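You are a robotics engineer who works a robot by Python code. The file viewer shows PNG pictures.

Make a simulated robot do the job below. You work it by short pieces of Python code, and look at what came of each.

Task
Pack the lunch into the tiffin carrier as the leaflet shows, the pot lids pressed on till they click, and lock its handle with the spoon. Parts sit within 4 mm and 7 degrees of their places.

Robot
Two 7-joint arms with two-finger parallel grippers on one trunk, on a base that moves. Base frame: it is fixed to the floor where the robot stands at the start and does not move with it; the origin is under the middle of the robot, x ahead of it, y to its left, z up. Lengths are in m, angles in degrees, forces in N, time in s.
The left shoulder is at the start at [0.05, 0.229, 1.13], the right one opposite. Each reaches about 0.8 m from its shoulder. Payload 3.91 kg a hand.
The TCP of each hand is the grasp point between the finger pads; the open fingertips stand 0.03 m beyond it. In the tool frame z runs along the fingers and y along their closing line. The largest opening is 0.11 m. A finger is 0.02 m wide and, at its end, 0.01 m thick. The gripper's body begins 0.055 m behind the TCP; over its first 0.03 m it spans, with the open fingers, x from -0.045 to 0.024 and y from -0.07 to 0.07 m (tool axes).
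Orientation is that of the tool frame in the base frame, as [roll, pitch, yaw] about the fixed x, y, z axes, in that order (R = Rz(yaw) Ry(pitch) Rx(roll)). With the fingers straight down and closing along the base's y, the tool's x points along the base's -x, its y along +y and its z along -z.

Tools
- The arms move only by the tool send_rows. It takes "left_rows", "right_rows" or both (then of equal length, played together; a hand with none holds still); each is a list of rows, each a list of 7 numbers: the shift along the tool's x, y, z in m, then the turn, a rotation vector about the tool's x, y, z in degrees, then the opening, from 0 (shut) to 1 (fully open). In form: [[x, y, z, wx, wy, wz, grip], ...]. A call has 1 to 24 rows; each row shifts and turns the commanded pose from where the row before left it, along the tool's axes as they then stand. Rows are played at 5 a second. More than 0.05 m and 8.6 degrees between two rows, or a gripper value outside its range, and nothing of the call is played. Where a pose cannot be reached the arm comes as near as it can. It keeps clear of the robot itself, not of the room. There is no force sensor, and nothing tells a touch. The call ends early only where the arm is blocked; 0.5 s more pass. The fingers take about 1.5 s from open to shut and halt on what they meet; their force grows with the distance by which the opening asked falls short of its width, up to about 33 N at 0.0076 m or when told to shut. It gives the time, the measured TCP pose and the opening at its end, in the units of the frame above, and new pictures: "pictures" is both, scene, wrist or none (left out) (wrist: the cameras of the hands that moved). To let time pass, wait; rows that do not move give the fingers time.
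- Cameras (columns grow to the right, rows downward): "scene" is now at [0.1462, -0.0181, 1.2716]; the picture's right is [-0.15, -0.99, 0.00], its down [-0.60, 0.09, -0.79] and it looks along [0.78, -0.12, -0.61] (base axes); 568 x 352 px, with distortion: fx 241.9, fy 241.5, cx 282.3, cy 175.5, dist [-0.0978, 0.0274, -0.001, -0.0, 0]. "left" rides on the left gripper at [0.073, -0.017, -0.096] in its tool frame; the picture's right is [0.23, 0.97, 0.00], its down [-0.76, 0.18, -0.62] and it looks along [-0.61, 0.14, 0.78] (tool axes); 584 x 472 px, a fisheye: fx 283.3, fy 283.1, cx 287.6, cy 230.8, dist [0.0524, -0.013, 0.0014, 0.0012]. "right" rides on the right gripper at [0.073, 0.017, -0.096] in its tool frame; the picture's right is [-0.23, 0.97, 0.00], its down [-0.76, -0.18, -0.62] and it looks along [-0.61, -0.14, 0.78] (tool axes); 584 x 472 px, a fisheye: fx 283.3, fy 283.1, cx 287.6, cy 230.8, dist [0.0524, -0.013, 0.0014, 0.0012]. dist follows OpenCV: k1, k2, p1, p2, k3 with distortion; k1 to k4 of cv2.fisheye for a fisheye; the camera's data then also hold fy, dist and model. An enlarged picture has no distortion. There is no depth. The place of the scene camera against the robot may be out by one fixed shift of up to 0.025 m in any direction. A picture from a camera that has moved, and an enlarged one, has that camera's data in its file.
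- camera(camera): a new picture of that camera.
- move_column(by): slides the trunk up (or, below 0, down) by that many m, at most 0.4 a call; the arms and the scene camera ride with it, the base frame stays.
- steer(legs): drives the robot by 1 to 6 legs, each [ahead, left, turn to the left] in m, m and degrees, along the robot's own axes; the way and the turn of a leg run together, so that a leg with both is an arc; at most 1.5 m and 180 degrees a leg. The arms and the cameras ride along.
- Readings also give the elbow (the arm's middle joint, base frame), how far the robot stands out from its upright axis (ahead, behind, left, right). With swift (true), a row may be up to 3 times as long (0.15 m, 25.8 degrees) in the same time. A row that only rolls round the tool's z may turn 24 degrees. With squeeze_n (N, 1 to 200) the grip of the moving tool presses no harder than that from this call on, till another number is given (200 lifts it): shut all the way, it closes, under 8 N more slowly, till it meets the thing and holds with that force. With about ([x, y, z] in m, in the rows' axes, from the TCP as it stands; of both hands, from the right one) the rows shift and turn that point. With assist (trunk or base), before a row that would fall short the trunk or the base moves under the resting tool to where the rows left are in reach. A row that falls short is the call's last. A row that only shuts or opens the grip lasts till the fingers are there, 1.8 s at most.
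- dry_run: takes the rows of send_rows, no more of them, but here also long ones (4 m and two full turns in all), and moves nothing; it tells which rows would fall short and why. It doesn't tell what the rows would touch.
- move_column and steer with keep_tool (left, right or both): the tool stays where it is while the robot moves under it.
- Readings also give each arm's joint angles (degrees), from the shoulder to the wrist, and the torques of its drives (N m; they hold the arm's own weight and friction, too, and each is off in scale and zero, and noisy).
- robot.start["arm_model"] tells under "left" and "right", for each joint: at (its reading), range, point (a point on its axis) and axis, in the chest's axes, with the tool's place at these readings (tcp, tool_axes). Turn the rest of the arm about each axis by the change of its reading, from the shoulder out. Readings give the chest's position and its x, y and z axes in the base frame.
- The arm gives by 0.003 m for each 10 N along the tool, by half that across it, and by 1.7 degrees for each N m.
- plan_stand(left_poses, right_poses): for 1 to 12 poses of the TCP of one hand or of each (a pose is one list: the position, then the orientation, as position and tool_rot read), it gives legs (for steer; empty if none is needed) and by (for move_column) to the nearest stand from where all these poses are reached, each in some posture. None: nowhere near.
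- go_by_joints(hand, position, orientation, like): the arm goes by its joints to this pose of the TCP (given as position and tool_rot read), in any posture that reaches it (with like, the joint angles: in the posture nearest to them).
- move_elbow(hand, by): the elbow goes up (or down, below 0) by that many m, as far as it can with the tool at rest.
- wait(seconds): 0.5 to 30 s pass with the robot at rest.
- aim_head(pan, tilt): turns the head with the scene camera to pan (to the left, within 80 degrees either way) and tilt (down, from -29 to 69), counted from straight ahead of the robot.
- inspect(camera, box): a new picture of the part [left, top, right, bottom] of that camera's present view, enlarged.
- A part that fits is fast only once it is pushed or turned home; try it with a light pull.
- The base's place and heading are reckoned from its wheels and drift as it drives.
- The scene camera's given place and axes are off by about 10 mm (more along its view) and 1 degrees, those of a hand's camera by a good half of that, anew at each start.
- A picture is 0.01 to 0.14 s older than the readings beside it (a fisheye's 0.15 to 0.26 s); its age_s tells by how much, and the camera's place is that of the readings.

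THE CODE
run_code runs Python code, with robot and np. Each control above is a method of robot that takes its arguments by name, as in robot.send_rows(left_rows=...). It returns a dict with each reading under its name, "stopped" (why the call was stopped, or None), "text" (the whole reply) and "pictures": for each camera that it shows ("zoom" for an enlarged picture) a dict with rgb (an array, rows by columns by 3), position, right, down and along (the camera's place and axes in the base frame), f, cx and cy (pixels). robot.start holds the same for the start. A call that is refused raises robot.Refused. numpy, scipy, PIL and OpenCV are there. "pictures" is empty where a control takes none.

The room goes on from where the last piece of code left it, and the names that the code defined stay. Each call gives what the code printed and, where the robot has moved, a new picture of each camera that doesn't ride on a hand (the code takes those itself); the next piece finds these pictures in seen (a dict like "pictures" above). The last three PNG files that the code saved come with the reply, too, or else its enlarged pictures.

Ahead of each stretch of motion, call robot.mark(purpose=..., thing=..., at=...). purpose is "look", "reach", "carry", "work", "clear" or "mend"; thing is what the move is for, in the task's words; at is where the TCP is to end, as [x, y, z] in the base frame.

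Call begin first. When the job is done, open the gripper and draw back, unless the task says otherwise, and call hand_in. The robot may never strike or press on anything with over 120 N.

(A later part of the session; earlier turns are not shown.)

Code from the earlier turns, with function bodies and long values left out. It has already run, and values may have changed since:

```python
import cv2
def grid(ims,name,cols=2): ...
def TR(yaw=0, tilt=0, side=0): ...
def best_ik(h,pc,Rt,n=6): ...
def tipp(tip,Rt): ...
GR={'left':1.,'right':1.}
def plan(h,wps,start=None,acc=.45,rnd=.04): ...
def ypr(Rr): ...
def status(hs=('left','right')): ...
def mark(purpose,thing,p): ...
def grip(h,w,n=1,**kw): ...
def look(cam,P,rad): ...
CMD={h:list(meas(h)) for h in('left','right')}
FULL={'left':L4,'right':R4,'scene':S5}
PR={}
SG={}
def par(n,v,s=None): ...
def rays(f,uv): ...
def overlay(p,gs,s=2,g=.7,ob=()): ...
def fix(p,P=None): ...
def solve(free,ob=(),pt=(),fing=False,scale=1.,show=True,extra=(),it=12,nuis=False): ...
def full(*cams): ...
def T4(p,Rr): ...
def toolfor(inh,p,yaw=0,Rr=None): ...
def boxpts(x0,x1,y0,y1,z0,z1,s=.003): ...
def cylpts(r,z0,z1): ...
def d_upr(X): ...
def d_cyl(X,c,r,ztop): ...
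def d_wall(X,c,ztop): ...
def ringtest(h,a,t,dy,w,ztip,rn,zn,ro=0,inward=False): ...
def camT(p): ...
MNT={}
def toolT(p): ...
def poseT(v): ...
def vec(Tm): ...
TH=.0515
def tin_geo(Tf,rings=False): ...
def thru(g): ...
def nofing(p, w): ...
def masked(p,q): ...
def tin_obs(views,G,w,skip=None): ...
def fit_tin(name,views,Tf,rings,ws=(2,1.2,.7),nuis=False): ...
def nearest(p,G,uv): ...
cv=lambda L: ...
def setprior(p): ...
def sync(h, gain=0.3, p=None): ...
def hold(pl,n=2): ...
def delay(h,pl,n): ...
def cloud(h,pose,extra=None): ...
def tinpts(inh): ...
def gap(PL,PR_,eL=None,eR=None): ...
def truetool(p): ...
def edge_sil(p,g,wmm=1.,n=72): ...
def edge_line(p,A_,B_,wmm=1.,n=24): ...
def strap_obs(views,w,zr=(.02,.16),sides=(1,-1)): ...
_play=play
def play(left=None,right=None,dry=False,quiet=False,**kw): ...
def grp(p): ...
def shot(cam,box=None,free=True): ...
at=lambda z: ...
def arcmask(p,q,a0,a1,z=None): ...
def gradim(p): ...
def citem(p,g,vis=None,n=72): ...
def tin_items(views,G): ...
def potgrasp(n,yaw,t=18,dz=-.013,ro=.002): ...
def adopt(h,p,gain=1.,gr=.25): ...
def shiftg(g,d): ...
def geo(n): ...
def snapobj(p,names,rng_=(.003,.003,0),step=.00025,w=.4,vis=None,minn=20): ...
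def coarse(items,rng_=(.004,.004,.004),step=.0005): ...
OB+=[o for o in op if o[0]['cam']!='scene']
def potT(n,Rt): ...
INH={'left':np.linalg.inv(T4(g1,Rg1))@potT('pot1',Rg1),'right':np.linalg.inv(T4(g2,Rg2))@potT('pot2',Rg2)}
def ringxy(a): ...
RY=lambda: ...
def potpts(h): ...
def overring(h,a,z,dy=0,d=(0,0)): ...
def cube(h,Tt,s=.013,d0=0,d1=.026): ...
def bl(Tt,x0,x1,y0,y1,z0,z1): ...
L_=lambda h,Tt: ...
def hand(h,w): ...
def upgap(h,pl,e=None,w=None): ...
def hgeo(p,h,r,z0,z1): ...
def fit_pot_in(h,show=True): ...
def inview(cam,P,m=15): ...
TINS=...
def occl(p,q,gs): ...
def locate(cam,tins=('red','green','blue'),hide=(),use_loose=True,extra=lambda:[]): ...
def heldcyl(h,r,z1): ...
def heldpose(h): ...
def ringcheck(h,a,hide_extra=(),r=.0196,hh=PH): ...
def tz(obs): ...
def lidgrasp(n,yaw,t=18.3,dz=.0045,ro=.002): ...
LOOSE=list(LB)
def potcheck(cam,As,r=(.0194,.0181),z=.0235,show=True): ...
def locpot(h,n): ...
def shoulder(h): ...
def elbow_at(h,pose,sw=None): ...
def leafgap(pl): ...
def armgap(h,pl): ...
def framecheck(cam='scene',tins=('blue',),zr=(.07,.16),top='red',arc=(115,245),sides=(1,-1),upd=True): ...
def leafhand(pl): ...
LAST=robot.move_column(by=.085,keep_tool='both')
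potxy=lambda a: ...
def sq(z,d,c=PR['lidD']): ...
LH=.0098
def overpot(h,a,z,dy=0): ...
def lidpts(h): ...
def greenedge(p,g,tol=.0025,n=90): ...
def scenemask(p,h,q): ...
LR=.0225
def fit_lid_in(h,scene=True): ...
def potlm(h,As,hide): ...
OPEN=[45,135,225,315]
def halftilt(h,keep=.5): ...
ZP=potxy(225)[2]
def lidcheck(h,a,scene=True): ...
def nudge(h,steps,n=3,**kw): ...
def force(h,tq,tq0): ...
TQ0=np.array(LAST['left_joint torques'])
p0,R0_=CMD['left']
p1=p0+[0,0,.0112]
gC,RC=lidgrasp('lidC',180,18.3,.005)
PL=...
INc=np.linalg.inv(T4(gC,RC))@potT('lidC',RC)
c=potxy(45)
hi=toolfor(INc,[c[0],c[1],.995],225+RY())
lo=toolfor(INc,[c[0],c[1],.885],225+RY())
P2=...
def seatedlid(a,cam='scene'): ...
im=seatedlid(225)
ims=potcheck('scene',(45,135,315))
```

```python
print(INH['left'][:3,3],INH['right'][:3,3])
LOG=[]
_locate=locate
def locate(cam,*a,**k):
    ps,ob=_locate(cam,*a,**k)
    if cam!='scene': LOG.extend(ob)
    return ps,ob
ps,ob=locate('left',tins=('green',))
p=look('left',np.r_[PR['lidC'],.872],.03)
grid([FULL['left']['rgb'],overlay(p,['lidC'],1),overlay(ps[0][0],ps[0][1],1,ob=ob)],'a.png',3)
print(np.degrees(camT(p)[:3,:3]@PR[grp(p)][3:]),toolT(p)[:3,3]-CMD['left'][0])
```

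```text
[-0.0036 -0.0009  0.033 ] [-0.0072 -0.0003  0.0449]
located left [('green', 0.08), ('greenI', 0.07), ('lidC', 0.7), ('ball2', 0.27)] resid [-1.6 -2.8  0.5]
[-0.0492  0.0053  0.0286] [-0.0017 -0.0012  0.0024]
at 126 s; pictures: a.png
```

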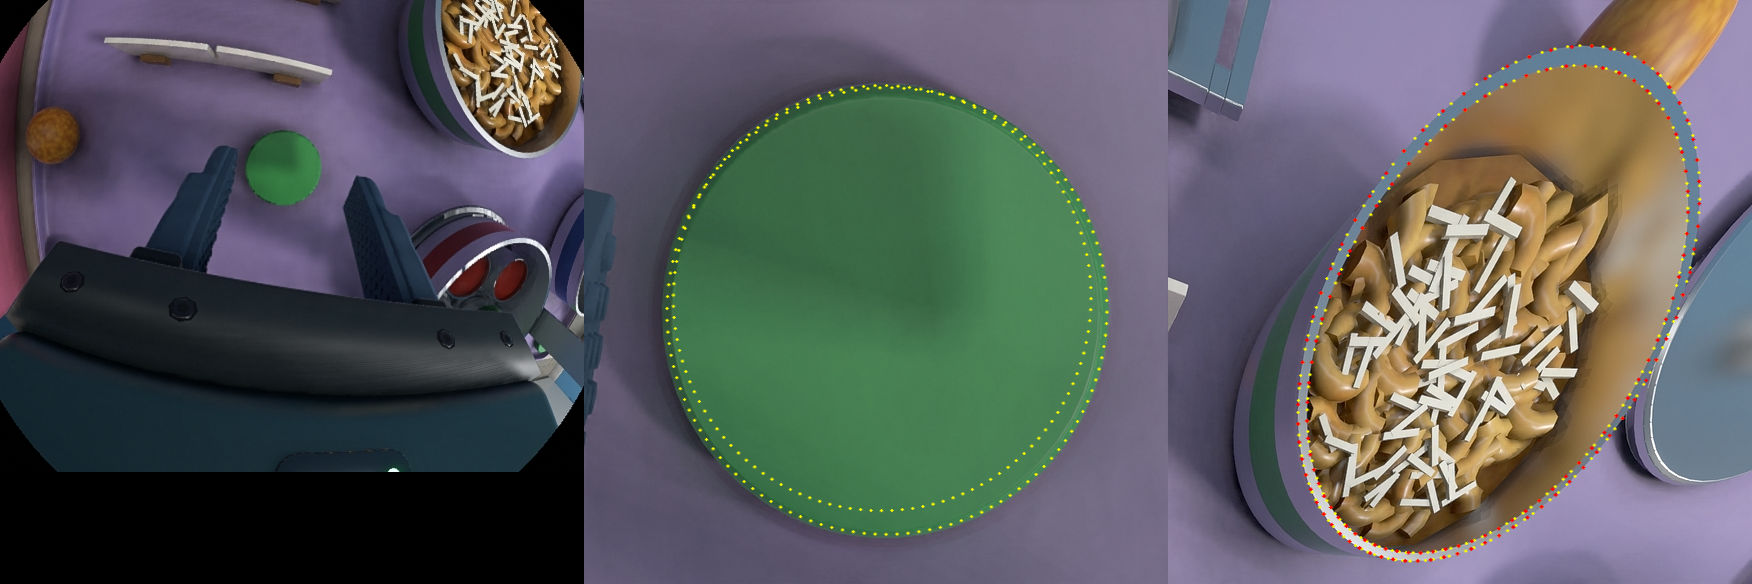

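```python
def calT(h,P): c=P['c'+h];return MNT[h]@T4(c[:3],cv2.Rodrigues(np.array(c[3:]))[0])
MID=[]
def addmid(h,X):
    Xc=np.linalg.inv(calT(h,PR))@np.r_[X,1];MID.append(lambda P:np.array([(calT(h,P)@Xc)[1]/.00025]))
addmid('left',[-.003,-.00095,.028]);addmid('left',[-.003,-.0009,.02]);addmid('right',[-.003,-.0004,.02]);addmid('right',[-.003,-.0003,.02])
OB+=LOG;LOG.clear()
FREE=lambda:[k for k in PR if k not in('held','pp','obj','redT','fr','fd','fring','flange','ffloor','tmp')]
old={k:v.copy() for k,v in PR.items()}
rs=solve(FREE(),OB,(),fing=True,it=6,extra=MID,show=['cleft','cright','fg','zt','tin','blue','green','lidB','lidC','lidD'])
for k in('cleft','cright','zt','blue','green','lidB','lidC','lidD'): print(k,np.round(1e3*(PR[k]-old[k]),1))
g=FULL['left'];print('resid',1e3*camT(g)[:3,:3]@(PR[g['g']]-SG[g['g']][0])[:3],'true-CMD',1e3*(truetool(g)[:3,3]-CMD['left'][0]))
```

```text
cleft [-0.0026  0.0031  0.0096 -0.0097 -0.003  -0.0098] +- [0.2 0.6 1.  0.7 0.9 1.2]
cright [ 0.0032  0.0007  0.0084  0.0024 -0.0017  0.0034] +- [0.2 0.5 1.  0.7 0.9 1.1]
fg [-0.0003  0.0004 -0.0012] +- [0.2 0.4 0.8]
zt [0.8658] +- [1.2]
lidB [ 0.4959 -0.0215] +- [0.4 0.4]
lidC [ 0.6118 -0.0043] +- [0.4 0.4]
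lidD [ 0.4925 -0.3922] +- [0.6 0.4]
tin [0.9174 0.0644 0.0613] +- [1.1 0.1 0.1]
blue [ 0.6211 -0.3412] +- [0.4 0.4]
green [ 0.7233 -0.1164] +- [0.3 0.3]
res med 0.11 p90 0.57
cleft [ 0.3  0.3  0.6  0.2 -0.7  0.7]
cright [ 0.3  0.   0.2 -0.1 -0.4  0.7]
zt [-1.]
blue [-0.2 -0.2]
green [0.3 0.3]
lidB [-0.2  0.8]
lidC [0.2 0.7]
lidD [-0.7 -0.1]
resid [-1.0728 -1.8414  0.3229] true-CMD [-1.7686 -2.5965  1.8226]
at 126 s; pictures: none, as the robot has not moved
```

```python
dz=PR['zt'][0]-old['zt'][0];PR['redT'][2]+=dz;PR['fr'][2]+=dz;ZP=potxy(225)[2];ZR_=ringxy(45)[2]
adopt('left',FULL['left'],.9,.3)
gC,RC=lidgrasp('lidC',180,18.3,.0048)
play(plan('left',[(gC+[0,0,.012],RC,.055,.06),(gC,RC,.053,.035)]),quiet=True);grip('left',0)
INH['left']=np.linalg.inv(T4(gC,RC))@potT('lidC',RC);LOOSE.remove('lidC')
hi=overpot('left',45,.993,0)
PL=plan('left',[(gC+[.008,-.005,.10],TR(186,-18.3),0,.14,.03),(np.array([.635,-.07,1.032]),TR(205,-18.3),0,.2),(np.array([.63,-.145,1.031]),hi[1],0,.18,.03),(*hi,0,.1)])
print(hi[0],upgap('left',PL,lidpts('left')));assert min(upgap('left',PL,lidpts('left')))>7
mark('carry','pot lid',overpot('left',45,.897,0)[0])
play(hold(PL))
e,keep=lidcheck('left',45)
```

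```text
adopt left [-1.8 -2.6  1.8] [-0.23 -0.01 -0.  ]
["left joints allow a turn about the tool's z of: [250.0, -130.0]"]
["left joints allow a turn about the tool's z of: [250.0, -130.0]"]
left [ 0.6056 -0.0039  0.9002] [179.83 -18.4    0.09] err mm [1.2 0.4 1.1] deg [ 0.09 -0.1  -0.17] open 0.0444 q [93.6, 5.7, -124.9, 89.3, -107.3, 50.5, 80.3] elb [0.4329 0.218  1.2474]
[ 0.5715 -0.1477  1.0263] [37, 34, 32, 29, 29, 22, 26, 27, 28, 29, 27, 18, 9, 9]
["left joints allow a turn about the tool's z of: [290.0, -50.0]"]
left [ 0.5747 -0.1482  1.0256] [-134.73  -18.4    -0.09] err mm [ 3.2 -0.6 -0.7] deg [ 0.   -0.14 -0.04] open 0.0444 q [104.5, -19.8, -111.4, 74.0, -84.8, 78.9, 123.1] elb [0.4346 0.0768 1.304 ]
located scene [('blue', 0.02), ('blueI', 0.02), ('lidB', 0.2), ('lidD', 0.4), ('ball1', 0.11), ('ball2', 0.25)] resid [-1.3 -0.1  0. ]
located left [('redO', 0.09), ('redIn', 0.07)] resid [ 1.4 -0.5 -1. ]
in hand left [ 0.7 -0.2  0.2] [0.8 2.9] [0.36, 0.45]
lid - pot rim [ 2.8 -1.5 87.2] [   1.1    3.1 -134.8] true-CMD [ 3.3 -1.1 -1.8] [10.46, 2.52, 3.93, -2.31, -0.26, 0.31, -0.01]
at 132 s; pictures: scene, a.png
```

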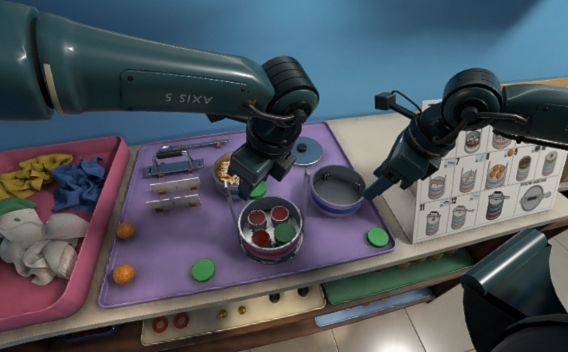

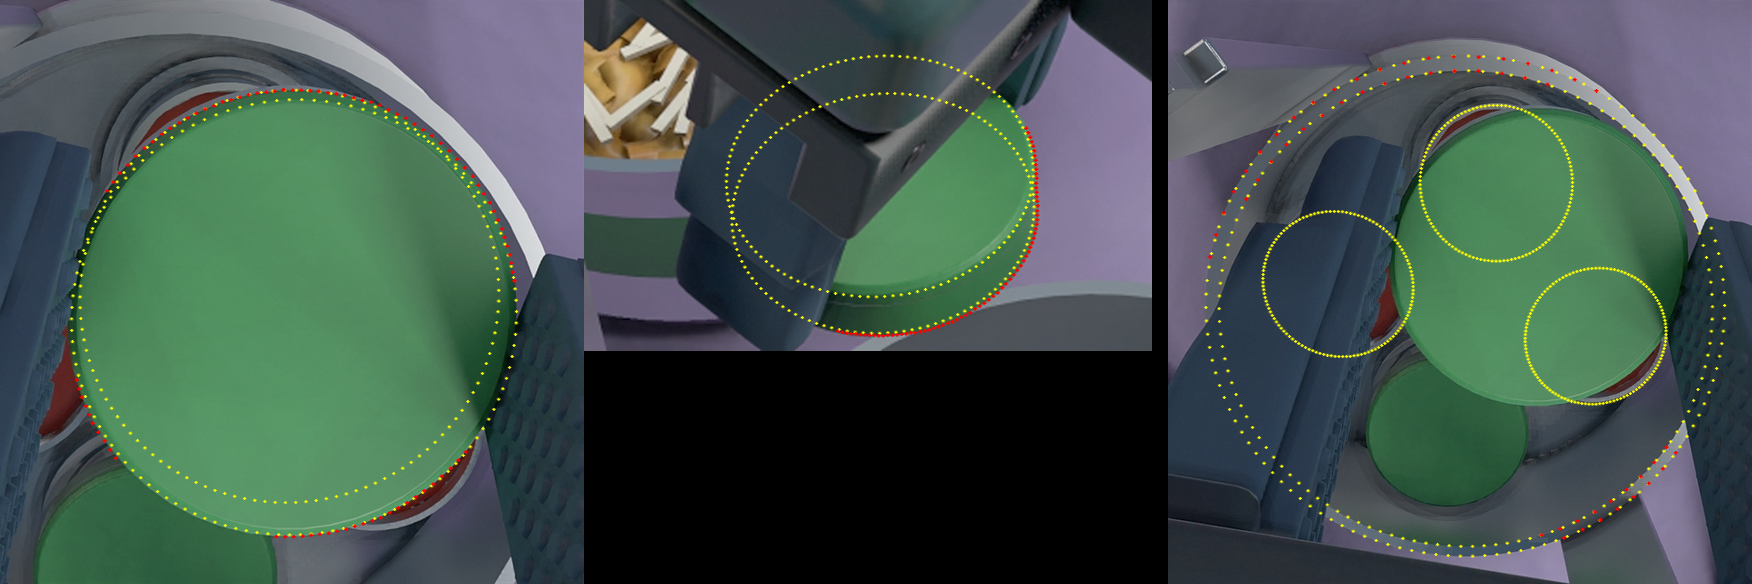

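```python
import inspect as _i
def fit_lid_in(h,scene=False):
    Tt=truetool(FULL[h])@INH[h];p=look(h,Tt[:3,3]+[0,0,.008],.03);par('held',np.zeros(6),[.002,.002,.001,.004,.004,.001]);g=hgeo(p,h,LR,.0004,LH-.0004)
    for tol in(.003,.0012,.0006): ob=[(p,g,greenedge(p,g(PR),tol))];rs=solve(['held'],ob,show=False,scale=1.5)
    print('in hand',h,np.round(1e3*PR['held'][:3],1),np.round(np.degrees(PR['held'][3:5]),1),[round(float(np.median(abs(r))),2) for r in rs])
    ims=[overlay(p,[g(PR)],1,ob=ob)];INH[h]=INH[h]@poseT(PR['held']);PR['held'][:]=0;return ims
INH['left']=keep;fit_lid_in('left');adopt('left',FULL['left'],.7,.3)
PL=plan('left',[(*overpot('left',45,.982,0),0,.04,.003),(*overpot('left',45,ZP+.004,0),0,.07)]);print(ypr(PL[-1][1]),upgap('left',PL+[(*overpot('left',45,ZP-.009,0),0)]))
play(hold(PL,3))
e,keep=lidcheck('left',45,False)
```

```text
in hand left [ 0.7 -0.5  0.9] [-0.  -0.1] [0.32]
adopt left [ 3.3 -1.1 -1.8] [-0.03 -0.29 -0.16]
[-134.69  -18.35   -0.01] [9, 9, 7, 6, 4, 4, 4, 4]
["left joints allow a turn about the tool's z of: [290.0, -50.0]"]
left [ 0.5706 -0.145   0.941 ] [-134.83  -18.3    -0.09] err mm [-1.8  2.6  0.4] deg [-0.1  -0.02 -0.14] open 0.0444 q [90.7, -20.0, -113.7, 71.2, -97.4, 77.6, 125.4] elb [0.4371 0.0746 1.2329]
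located left [('redO', 0.32), ('redIn', 0.48), ('*', 0.46), ('*', 0.19), ('*', 0.67), ('*', 0.43)] resid [-0.  -0.1  0. ]
in hand left [-0.   0.  -0.1] [-0. -0.] [0.27]
lid - pot rim [-0.7  1.   4.1] [   0.1   -0.2 -135. ] true-CMD [-0.8  1.1  0.2] [11.73, 1.28, 4.11, -1.06, -0.24, 0.21, 0.0]
at 134 s; pictures: scene, a.png
```

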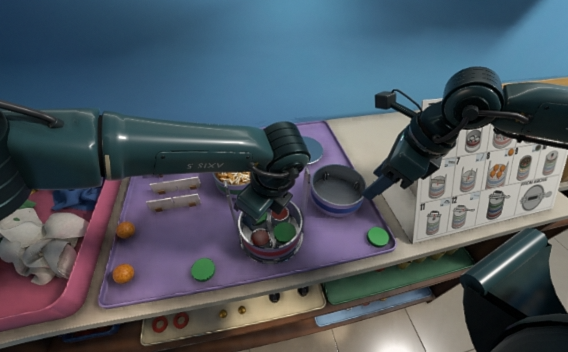

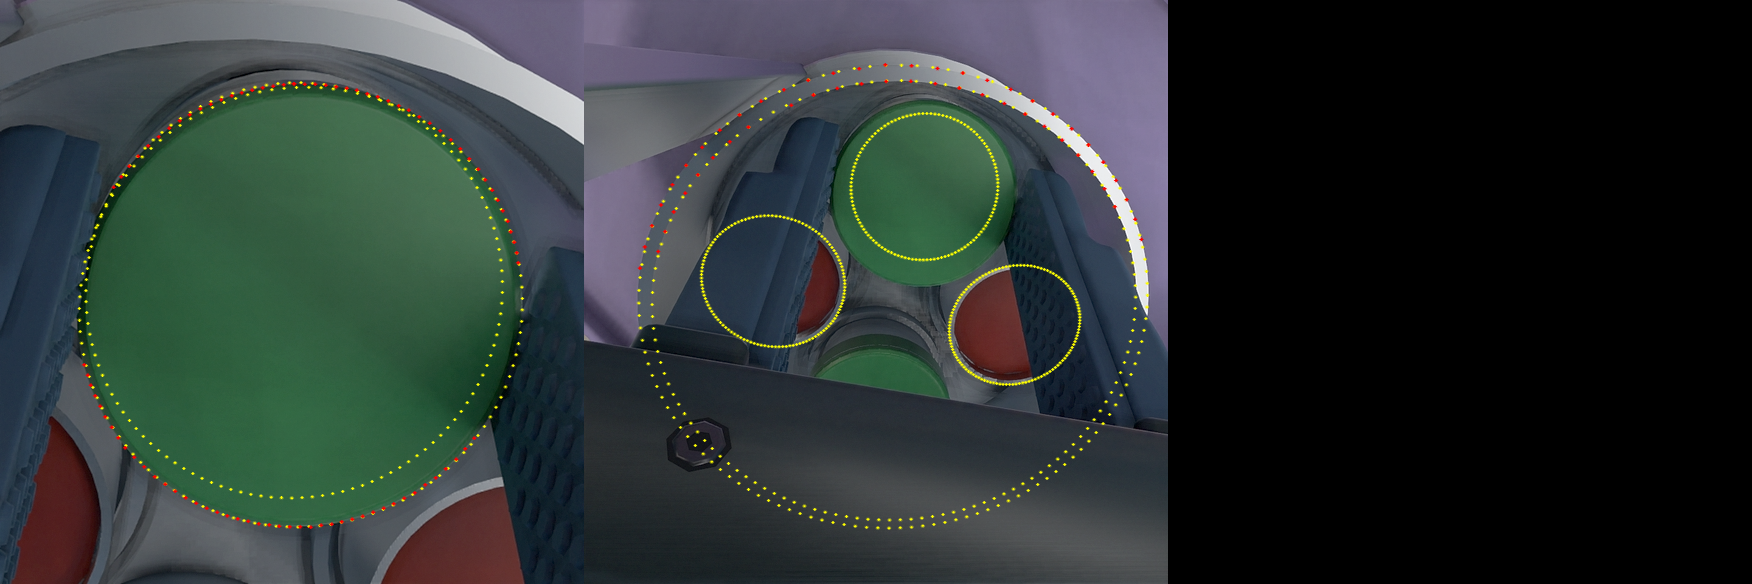

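```python
import inspect
print(e, OPEN, GR)
status()
```

```text
[-0.0007  0.001   0.0041] [45, 135, 315] {'left': np.float64(0.0), 'right': np.float64(0.5)}
left [ 0.5706 -0.145   0.941 ] [-134.83  -18.3    -0.09] err mm [-1.8  2.6  0.4] deg [-0.1  -0.02 -0.14] open 0.0444 q [90.7, -20.0, -113.7, 71.2, -97.4, 77.6, 125.4] elb [0.4371 0.0746 1.2329]
right [ 0.5379 -0.375   1.0182] [-134.67  -18.9     0.09] err mm [-0.8 -0.9  0.9] deg [-0.01  0.18  0.29] open 0.0547 q [99.3, 101.4, -107.5, 134.5, -98.1, 66.4, 2.7] elb [ 0.2772 -0.6274  1.2262]
at 134 s; pictures: none, as the robot has not moved
```

```python
tq0=np.array(LAST['left_joint torques'])
adopt('left',FULL['left'],1,0)
mark('work','pot lid',CMD['left'][0]+[0,0,-.0115])
nudge('left',[([-.85*e[0],-.85*e[1],-.002],.012),([-.85*e[0],-.85*e[1],-.0115],.012)])
e,keep=lidcheck('left',45,False);print(force('left',LAST['left_joint torques'],tq0));status(['left'])
```

```text
adopt left [-0.8  1.1  0.2] [-0.2  -0.03 -0.34]
["left joints allow a turn about the tool's z of: [290.0, -50.0]"]
left [ 0.5707 -0.1461  0.9304] [-134.83  -18.4    -0.09] err mm [-1.5  1.2  1.1] deg [-0.03 -0.09 -0.14] open 0.0444 q [86.6, -19.8, -112.0, 69.6, -101.7, 79.3, 124.8] elb [0.4402 0.0809 1.2138]
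located left [('redO', 0.18), ('redIn', 0.41), ('*', 0.33), ('*', 0.12), ('*', 0.9), ('*', 1.0)] resid [ 0.1 -0.9  0.8]
in hand left [ 0.1  0.  -0.1] [-0. -0.] [0.28]
lid - pot rim [-0.3 -0.6 -6.2] [   0.2   -0.1 -134.9] true-CMD [-0.2 -0.7  1.3] [10.5, -0.06, 4.43, -0.64, -0.18, 0.25, -0.03]
[-1.4 -1.3 -0.9]
left [ 0.5707 -0.1461  0.9304] [-134.83  -18.4    -0.09] err mm [-1.5  1.2  1.1] deg [-0.03 -0.09 -0.14] open 0.0444 q [86.6, -19.8, -112.0, 69.6, -101.7, 79.3, 124.8] elb [0.4402 0.0809 1.2138]
at 136 s; pictures: scene, a.png
```

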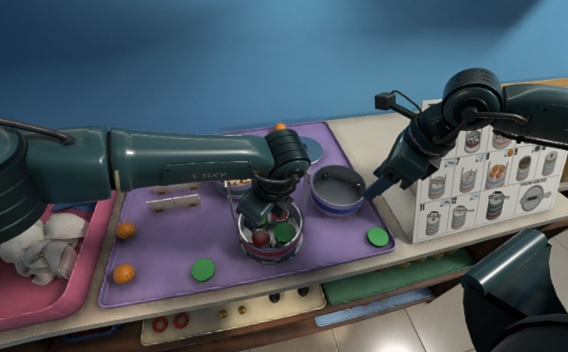

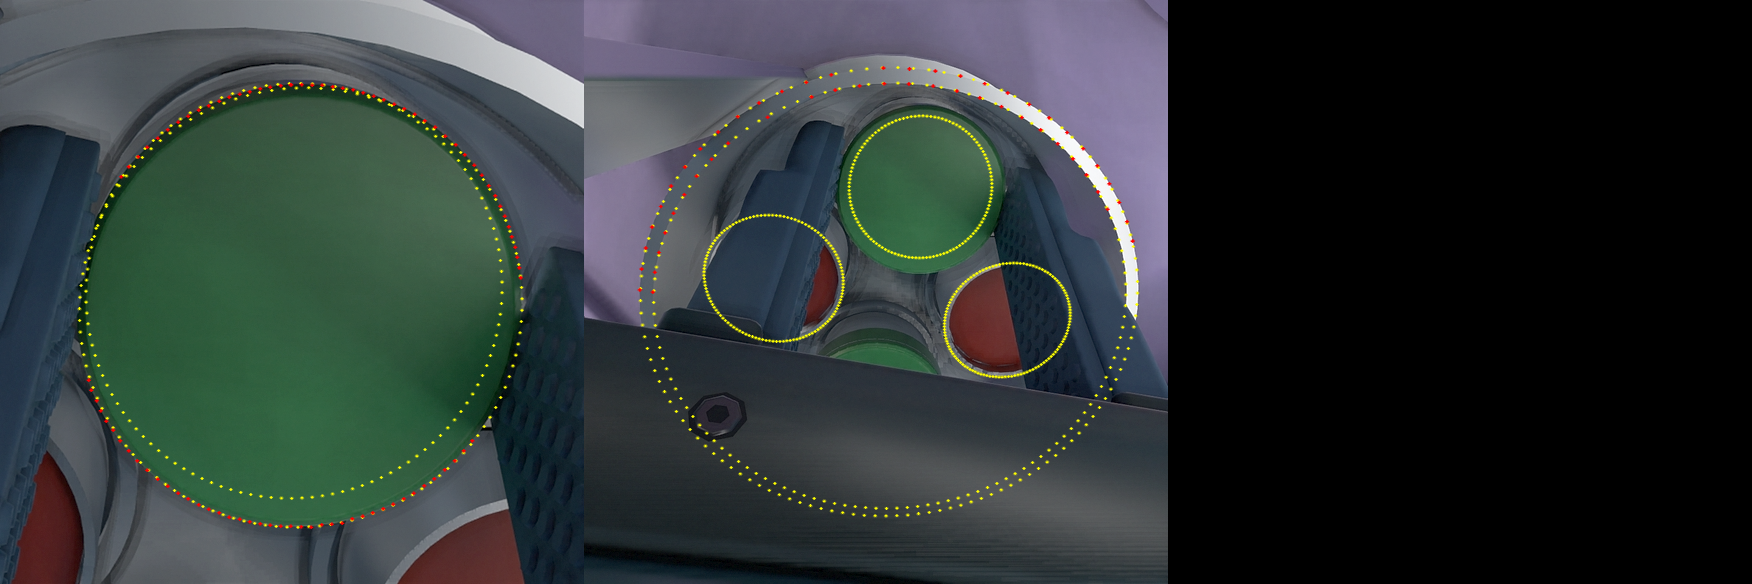

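```python
tq1=np.array(LAST['left_joint torques']);zc0=CMD['left'][0].copy()
nudge('left',[([0,0,-.010],.012)])
e,keep=lidcheck('left',45,False);print(force('left',LAST['left_joint torques'],tq1));status(['left'])
```

```text
["left joints allow a turn about the tool's z of: [290.0, -50.0]"]
left [ 0.5715 -0.1477  0.9294] [-134.77  -19.     -0.18] err mm [-0.7 -0.4 10.1] deg [ 0.33 -0.58 -0.08] open 0.0444 q [86.2, -20.2, -112.3, 69.0, -102.3, 79.3, 125.0] elb [0.4376 0.0756 1.2125]
located left [('redO', 0.25), ('redIn', 0.38), ('*', 0.34), ('*', 0.11), ('*', 0.83), ('*', 0.91)] resid [ 0.9 -0.2 -0.6]
in hand left [ 0.  -0.1  1.5] [-0.  -0.1] [0.3]
lid - pot rim [ 0.  -0.7 -7. ] [   0.2    0.4 -134.9] true-CMD [-0.1 -1.   8.9] [4.16, 0.74, 1.08, 0.56, 0.5, -1.53, 0.03]
[  3.2  -3.3 -20.1]
left [ 0.5715 -0.1477  0.9294] [-134.77  -19.     -0.18] err mm [-0.7 -0.4 10.1] deg [ 0.33 -0.58 -0.08] open 0.0444 q [86.2, -20.2, -112.3, 69.0, -102.3, 79.3, 125.0] elb [0.4376 0.0756 1.2125]
at 138 s; pictures: scene, a.png
```

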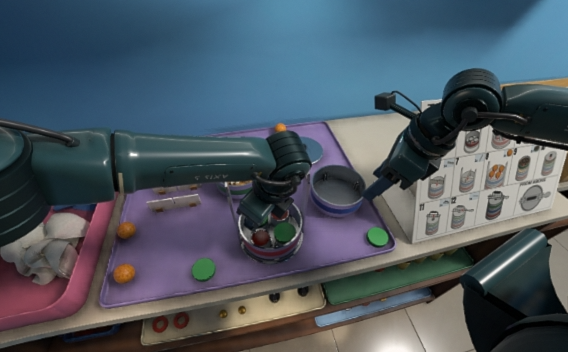

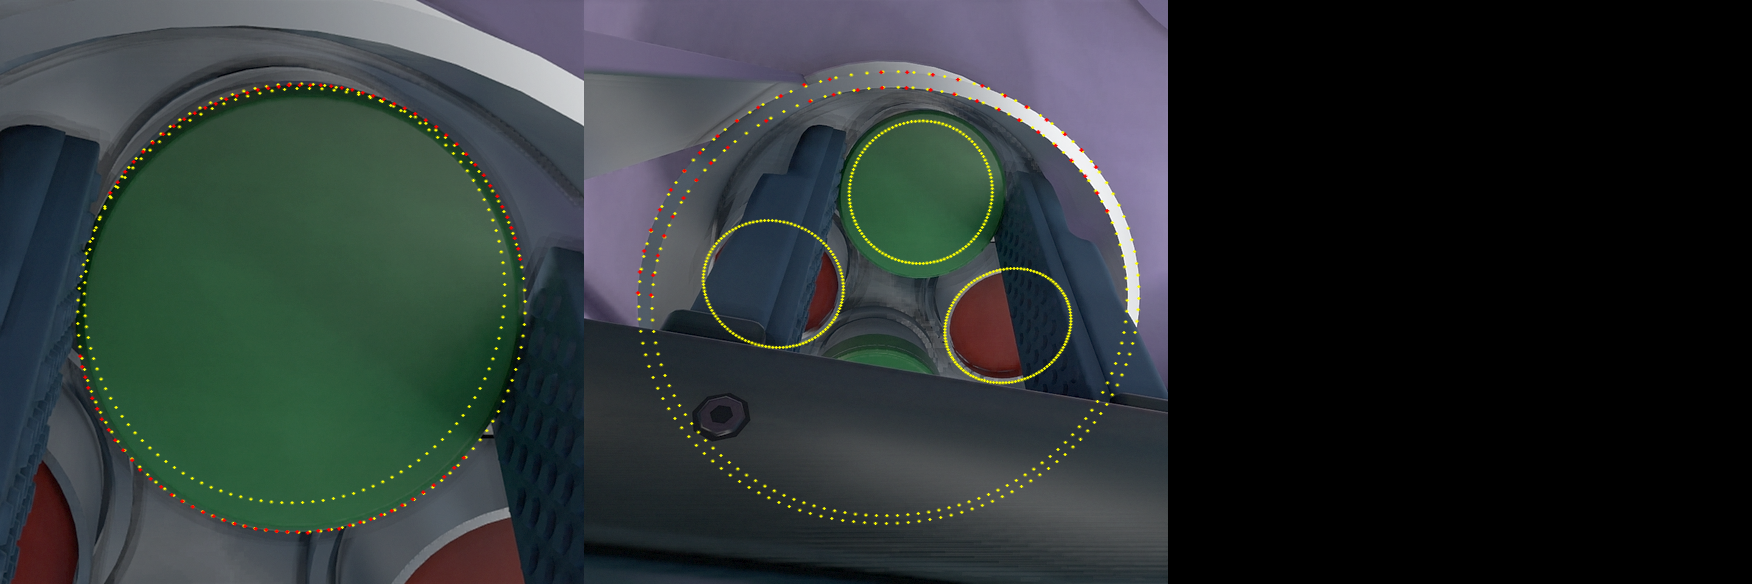

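```python
c=potxy(45)
A0=[look(cam,c+[0,0,-.008],.04) for cam in('scene','right','left')]
grid([p['rgb'] for p in A0],'a.png',3)
```

```text
at 138 s; pictures: a.png
```

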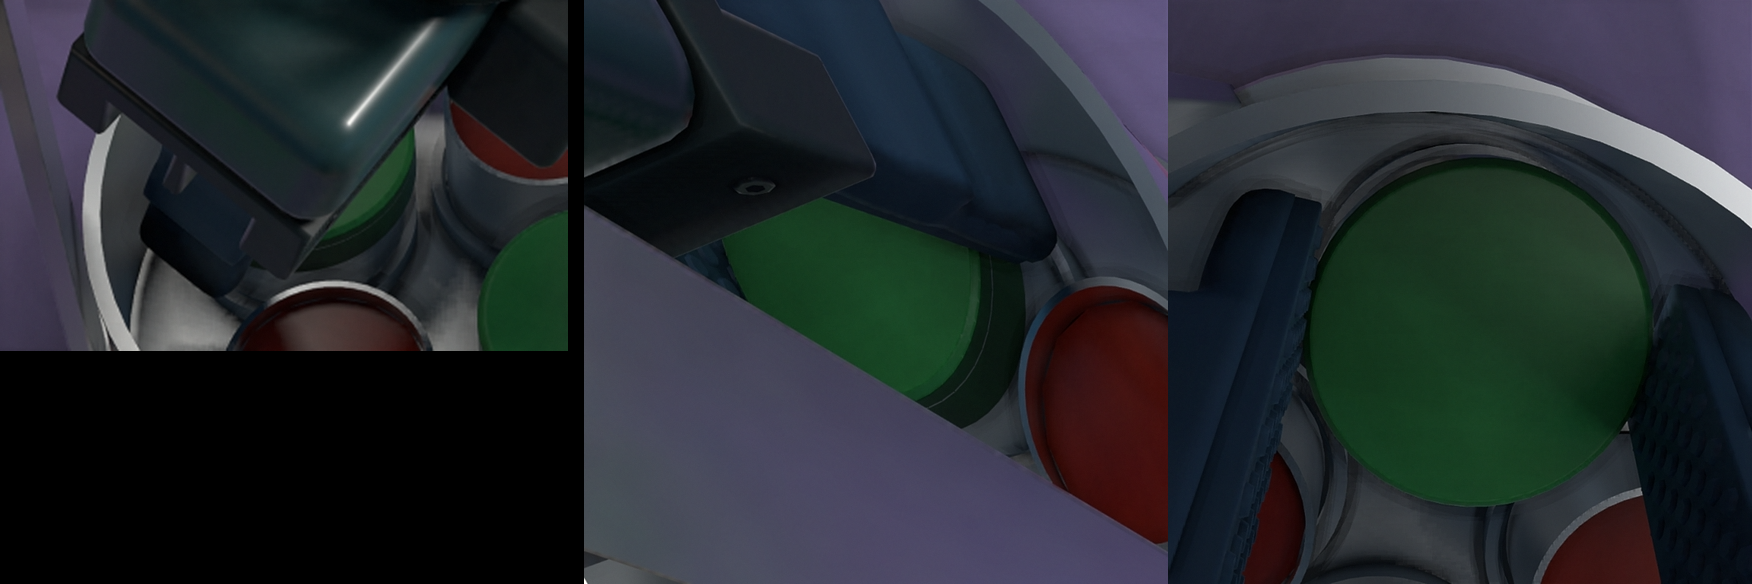

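```python
zpress=CMD['left'][0].copy()
nudge('left',[([0,0,.0195],.02)])
A1=[look(cam,c+[0,0,-.008],.04) for cam in('scene','right','left')]
e,keep=lidcheck('left',45,False)
grid([p['rgb'] for p in A0+A1],'a.png',3)
```

```text
["left joints allow a turn about the tool's z of: [290.0, -50.0]"]
left [ 0.5709 -0.147   0.9389] [-134.8  -18.2    0. ] err mm [-1.3  0.2  0.1] deg [-0.1   0.11 -0.11] open 0.0444 q [87.5, -19.5, -111.1, 70.1, -101.2, 80.0, 124.6] elb [0.4399 0.0803 1.2211]
located left [('redO', 0.32), ('redIn', 0.55), ('*', 0.75), ('*', 1.04), ('*', 0.52)] resid [ 0.5 -0.6 -0.4]
in hand left [-0.1  0.   0. ] [-0.  -0.1] [0.28]
lid - pot rim [ 0.3 -0.5  3.2] [   0.1   -0.3 -134.9] true-CMD [ 0.4 -0.7 -0.3] [11.36, 0.37, 4.23, -0.95, -0.28, 0.32, -0.04]
at 140 s; pictures: scene, a.png
```

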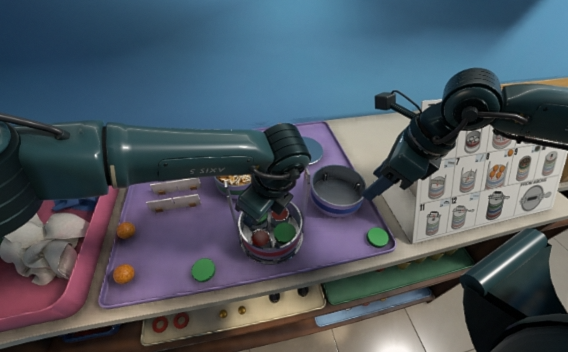

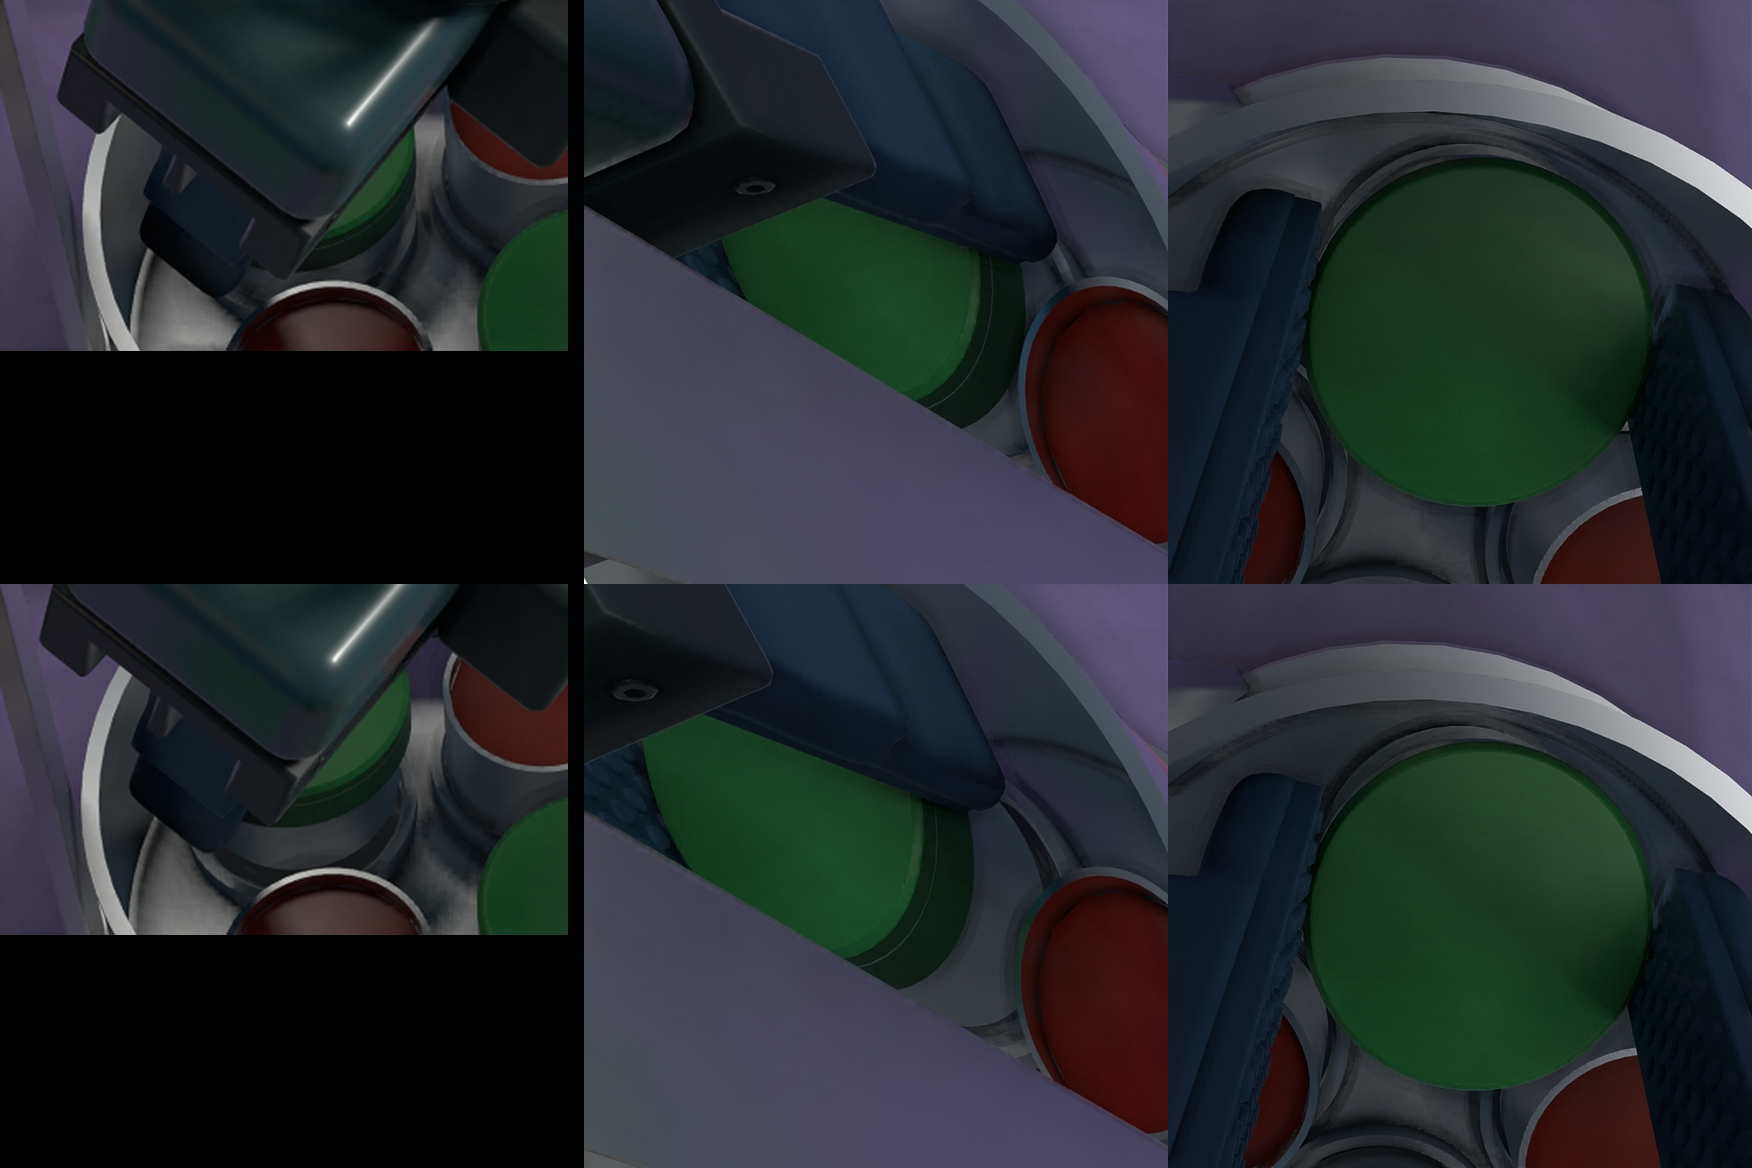

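```python
Tl=heldpose('left');zl=Tl[2,3]
ims=[]
for p in A1[:2]:
    ims.append(overlay(p,[('c',Tl[:2,3],zl+.0072-.0277,zl+.0072-.0277,.0194),('c',Tl[:2,3],zl,zl,.0225)],1))
    ims.append(overlay(p,[('c',c[:2],ZP-.0277,ZP-.0277,.0194),('c',c[:2],ZP,ZP,.0194)],1))
grid(ims,'a.png',2)
```

```text
at 140 s; pictures: a.png
```

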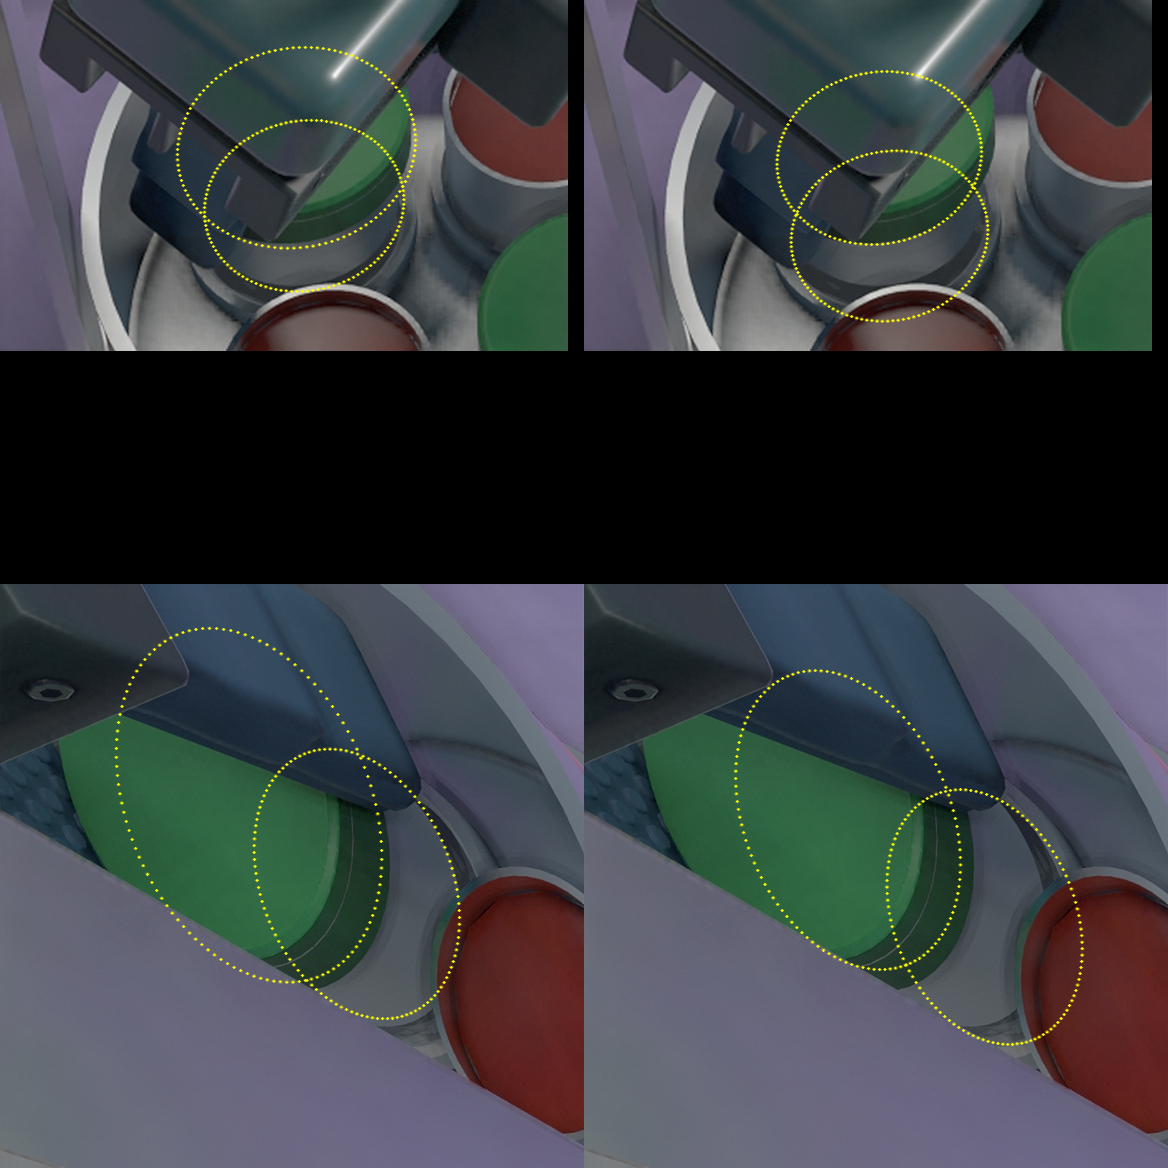

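```python
nudge('left',[([0,0,-.0115],.015)])
e,keep=lidcheck('left',45,False);print(force('left',LAST['left_joint torques'],tq1))
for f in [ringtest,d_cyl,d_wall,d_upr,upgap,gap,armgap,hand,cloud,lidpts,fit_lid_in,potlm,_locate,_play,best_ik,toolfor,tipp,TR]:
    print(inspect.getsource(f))
print(LOOSE,TINS)
```

```text
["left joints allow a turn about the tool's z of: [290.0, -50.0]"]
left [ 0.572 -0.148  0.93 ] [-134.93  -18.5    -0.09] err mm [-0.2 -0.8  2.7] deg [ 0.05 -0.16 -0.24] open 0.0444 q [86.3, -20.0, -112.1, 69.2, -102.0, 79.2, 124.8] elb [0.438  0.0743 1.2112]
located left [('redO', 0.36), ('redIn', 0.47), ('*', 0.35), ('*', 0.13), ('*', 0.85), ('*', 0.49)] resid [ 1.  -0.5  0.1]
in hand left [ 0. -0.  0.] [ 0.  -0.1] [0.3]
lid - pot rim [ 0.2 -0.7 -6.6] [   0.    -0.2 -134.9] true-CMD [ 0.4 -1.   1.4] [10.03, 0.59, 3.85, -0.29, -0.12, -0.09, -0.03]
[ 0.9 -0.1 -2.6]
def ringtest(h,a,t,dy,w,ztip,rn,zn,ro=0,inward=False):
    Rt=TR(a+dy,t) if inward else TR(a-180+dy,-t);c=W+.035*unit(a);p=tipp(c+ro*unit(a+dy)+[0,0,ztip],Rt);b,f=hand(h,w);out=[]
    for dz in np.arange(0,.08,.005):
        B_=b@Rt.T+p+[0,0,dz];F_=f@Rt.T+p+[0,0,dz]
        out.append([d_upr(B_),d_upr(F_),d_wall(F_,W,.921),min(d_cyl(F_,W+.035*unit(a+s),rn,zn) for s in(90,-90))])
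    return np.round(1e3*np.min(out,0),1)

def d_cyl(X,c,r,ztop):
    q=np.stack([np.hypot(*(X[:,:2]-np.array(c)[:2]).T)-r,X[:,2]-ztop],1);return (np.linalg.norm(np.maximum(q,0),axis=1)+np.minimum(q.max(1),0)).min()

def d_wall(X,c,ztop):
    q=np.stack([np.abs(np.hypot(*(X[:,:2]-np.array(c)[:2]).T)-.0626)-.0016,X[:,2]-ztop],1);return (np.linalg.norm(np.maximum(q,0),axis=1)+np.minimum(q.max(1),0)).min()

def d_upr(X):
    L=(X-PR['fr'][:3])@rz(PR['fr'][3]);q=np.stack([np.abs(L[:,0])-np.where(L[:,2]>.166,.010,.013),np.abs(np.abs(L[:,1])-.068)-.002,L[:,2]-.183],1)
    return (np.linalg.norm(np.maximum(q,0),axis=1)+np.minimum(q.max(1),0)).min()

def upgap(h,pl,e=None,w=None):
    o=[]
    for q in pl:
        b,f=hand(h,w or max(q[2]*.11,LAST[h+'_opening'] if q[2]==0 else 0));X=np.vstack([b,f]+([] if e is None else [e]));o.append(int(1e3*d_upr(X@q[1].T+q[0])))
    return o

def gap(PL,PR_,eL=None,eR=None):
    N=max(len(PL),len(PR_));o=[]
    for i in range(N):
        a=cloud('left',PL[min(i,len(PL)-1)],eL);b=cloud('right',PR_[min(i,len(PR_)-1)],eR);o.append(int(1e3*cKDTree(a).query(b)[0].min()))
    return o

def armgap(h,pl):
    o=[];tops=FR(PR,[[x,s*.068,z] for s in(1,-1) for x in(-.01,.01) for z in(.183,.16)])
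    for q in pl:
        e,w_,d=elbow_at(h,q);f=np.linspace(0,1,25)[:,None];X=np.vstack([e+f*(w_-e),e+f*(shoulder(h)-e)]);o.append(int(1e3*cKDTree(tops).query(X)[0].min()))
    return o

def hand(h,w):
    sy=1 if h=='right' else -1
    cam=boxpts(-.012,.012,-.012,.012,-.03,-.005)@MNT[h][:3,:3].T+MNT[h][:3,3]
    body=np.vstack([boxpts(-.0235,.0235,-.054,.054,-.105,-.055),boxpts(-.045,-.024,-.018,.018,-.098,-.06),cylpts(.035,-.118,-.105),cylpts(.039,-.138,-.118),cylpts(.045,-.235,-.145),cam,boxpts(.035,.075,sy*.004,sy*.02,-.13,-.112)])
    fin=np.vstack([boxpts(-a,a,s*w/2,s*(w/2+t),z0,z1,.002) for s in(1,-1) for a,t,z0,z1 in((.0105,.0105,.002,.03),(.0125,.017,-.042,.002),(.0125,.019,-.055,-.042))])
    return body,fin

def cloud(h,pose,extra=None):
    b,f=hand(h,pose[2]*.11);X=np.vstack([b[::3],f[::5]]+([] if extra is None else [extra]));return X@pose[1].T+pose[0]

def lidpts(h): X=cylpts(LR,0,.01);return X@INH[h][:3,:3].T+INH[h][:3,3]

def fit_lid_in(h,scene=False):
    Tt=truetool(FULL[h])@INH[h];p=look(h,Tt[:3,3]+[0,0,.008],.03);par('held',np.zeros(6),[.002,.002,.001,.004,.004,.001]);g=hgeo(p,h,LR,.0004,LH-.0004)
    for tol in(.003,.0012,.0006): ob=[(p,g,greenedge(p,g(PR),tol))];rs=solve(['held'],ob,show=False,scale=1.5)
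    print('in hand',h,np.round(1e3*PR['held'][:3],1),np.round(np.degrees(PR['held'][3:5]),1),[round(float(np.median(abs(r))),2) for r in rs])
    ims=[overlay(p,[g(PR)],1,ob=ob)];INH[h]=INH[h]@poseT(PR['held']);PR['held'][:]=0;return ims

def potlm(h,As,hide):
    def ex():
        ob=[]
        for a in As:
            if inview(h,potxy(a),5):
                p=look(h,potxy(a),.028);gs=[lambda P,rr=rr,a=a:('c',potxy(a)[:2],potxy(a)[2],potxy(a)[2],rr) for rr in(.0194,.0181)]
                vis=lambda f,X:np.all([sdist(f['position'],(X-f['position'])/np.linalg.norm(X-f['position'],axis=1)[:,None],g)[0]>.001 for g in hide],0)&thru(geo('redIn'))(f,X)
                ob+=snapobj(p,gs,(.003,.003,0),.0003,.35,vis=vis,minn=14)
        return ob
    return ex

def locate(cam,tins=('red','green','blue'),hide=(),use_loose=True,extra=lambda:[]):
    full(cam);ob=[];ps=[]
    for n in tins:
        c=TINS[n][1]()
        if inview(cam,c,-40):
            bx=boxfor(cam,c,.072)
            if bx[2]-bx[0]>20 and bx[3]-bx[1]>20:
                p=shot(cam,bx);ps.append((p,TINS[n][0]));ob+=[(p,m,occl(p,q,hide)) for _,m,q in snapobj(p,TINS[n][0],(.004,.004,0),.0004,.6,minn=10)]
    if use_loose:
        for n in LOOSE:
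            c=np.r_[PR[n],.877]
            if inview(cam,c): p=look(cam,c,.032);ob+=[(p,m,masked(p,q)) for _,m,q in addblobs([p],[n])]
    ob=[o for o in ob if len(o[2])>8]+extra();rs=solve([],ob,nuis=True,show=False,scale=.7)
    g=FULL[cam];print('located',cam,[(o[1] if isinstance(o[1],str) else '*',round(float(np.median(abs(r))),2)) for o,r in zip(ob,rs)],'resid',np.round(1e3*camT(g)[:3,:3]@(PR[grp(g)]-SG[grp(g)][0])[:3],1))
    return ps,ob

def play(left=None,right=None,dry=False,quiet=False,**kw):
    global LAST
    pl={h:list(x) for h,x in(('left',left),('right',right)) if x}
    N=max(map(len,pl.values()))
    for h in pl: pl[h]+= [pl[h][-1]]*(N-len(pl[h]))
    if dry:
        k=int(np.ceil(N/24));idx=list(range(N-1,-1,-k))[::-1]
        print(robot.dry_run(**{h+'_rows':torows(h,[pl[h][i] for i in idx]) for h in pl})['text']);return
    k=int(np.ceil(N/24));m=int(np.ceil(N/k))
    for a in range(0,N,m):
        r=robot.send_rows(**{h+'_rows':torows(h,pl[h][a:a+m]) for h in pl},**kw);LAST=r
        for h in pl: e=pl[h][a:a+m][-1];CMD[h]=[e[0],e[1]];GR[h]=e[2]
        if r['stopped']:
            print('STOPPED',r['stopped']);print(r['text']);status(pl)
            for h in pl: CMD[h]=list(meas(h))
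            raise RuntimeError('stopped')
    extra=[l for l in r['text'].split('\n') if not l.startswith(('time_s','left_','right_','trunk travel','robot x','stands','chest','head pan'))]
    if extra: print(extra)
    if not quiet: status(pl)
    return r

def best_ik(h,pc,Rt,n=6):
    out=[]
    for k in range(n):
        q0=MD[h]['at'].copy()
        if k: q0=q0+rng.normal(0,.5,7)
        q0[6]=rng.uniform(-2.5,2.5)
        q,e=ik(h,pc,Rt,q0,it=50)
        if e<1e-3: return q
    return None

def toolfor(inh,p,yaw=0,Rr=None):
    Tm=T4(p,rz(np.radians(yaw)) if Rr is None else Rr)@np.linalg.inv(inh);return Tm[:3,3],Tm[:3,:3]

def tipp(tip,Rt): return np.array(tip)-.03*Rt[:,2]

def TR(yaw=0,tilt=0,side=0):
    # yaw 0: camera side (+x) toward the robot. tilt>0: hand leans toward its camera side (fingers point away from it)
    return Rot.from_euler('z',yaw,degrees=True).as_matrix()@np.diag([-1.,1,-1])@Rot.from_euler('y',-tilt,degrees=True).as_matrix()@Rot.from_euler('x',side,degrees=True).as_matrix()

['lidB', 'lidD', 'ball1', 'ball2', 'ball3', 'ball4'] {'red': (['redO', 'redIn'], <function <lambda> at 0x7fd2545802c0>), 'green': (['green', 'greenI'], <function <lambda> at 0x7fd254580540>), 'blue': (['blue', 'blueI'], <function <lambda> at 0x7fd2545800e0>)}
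at 141 s; pictures: scene, a.png
```

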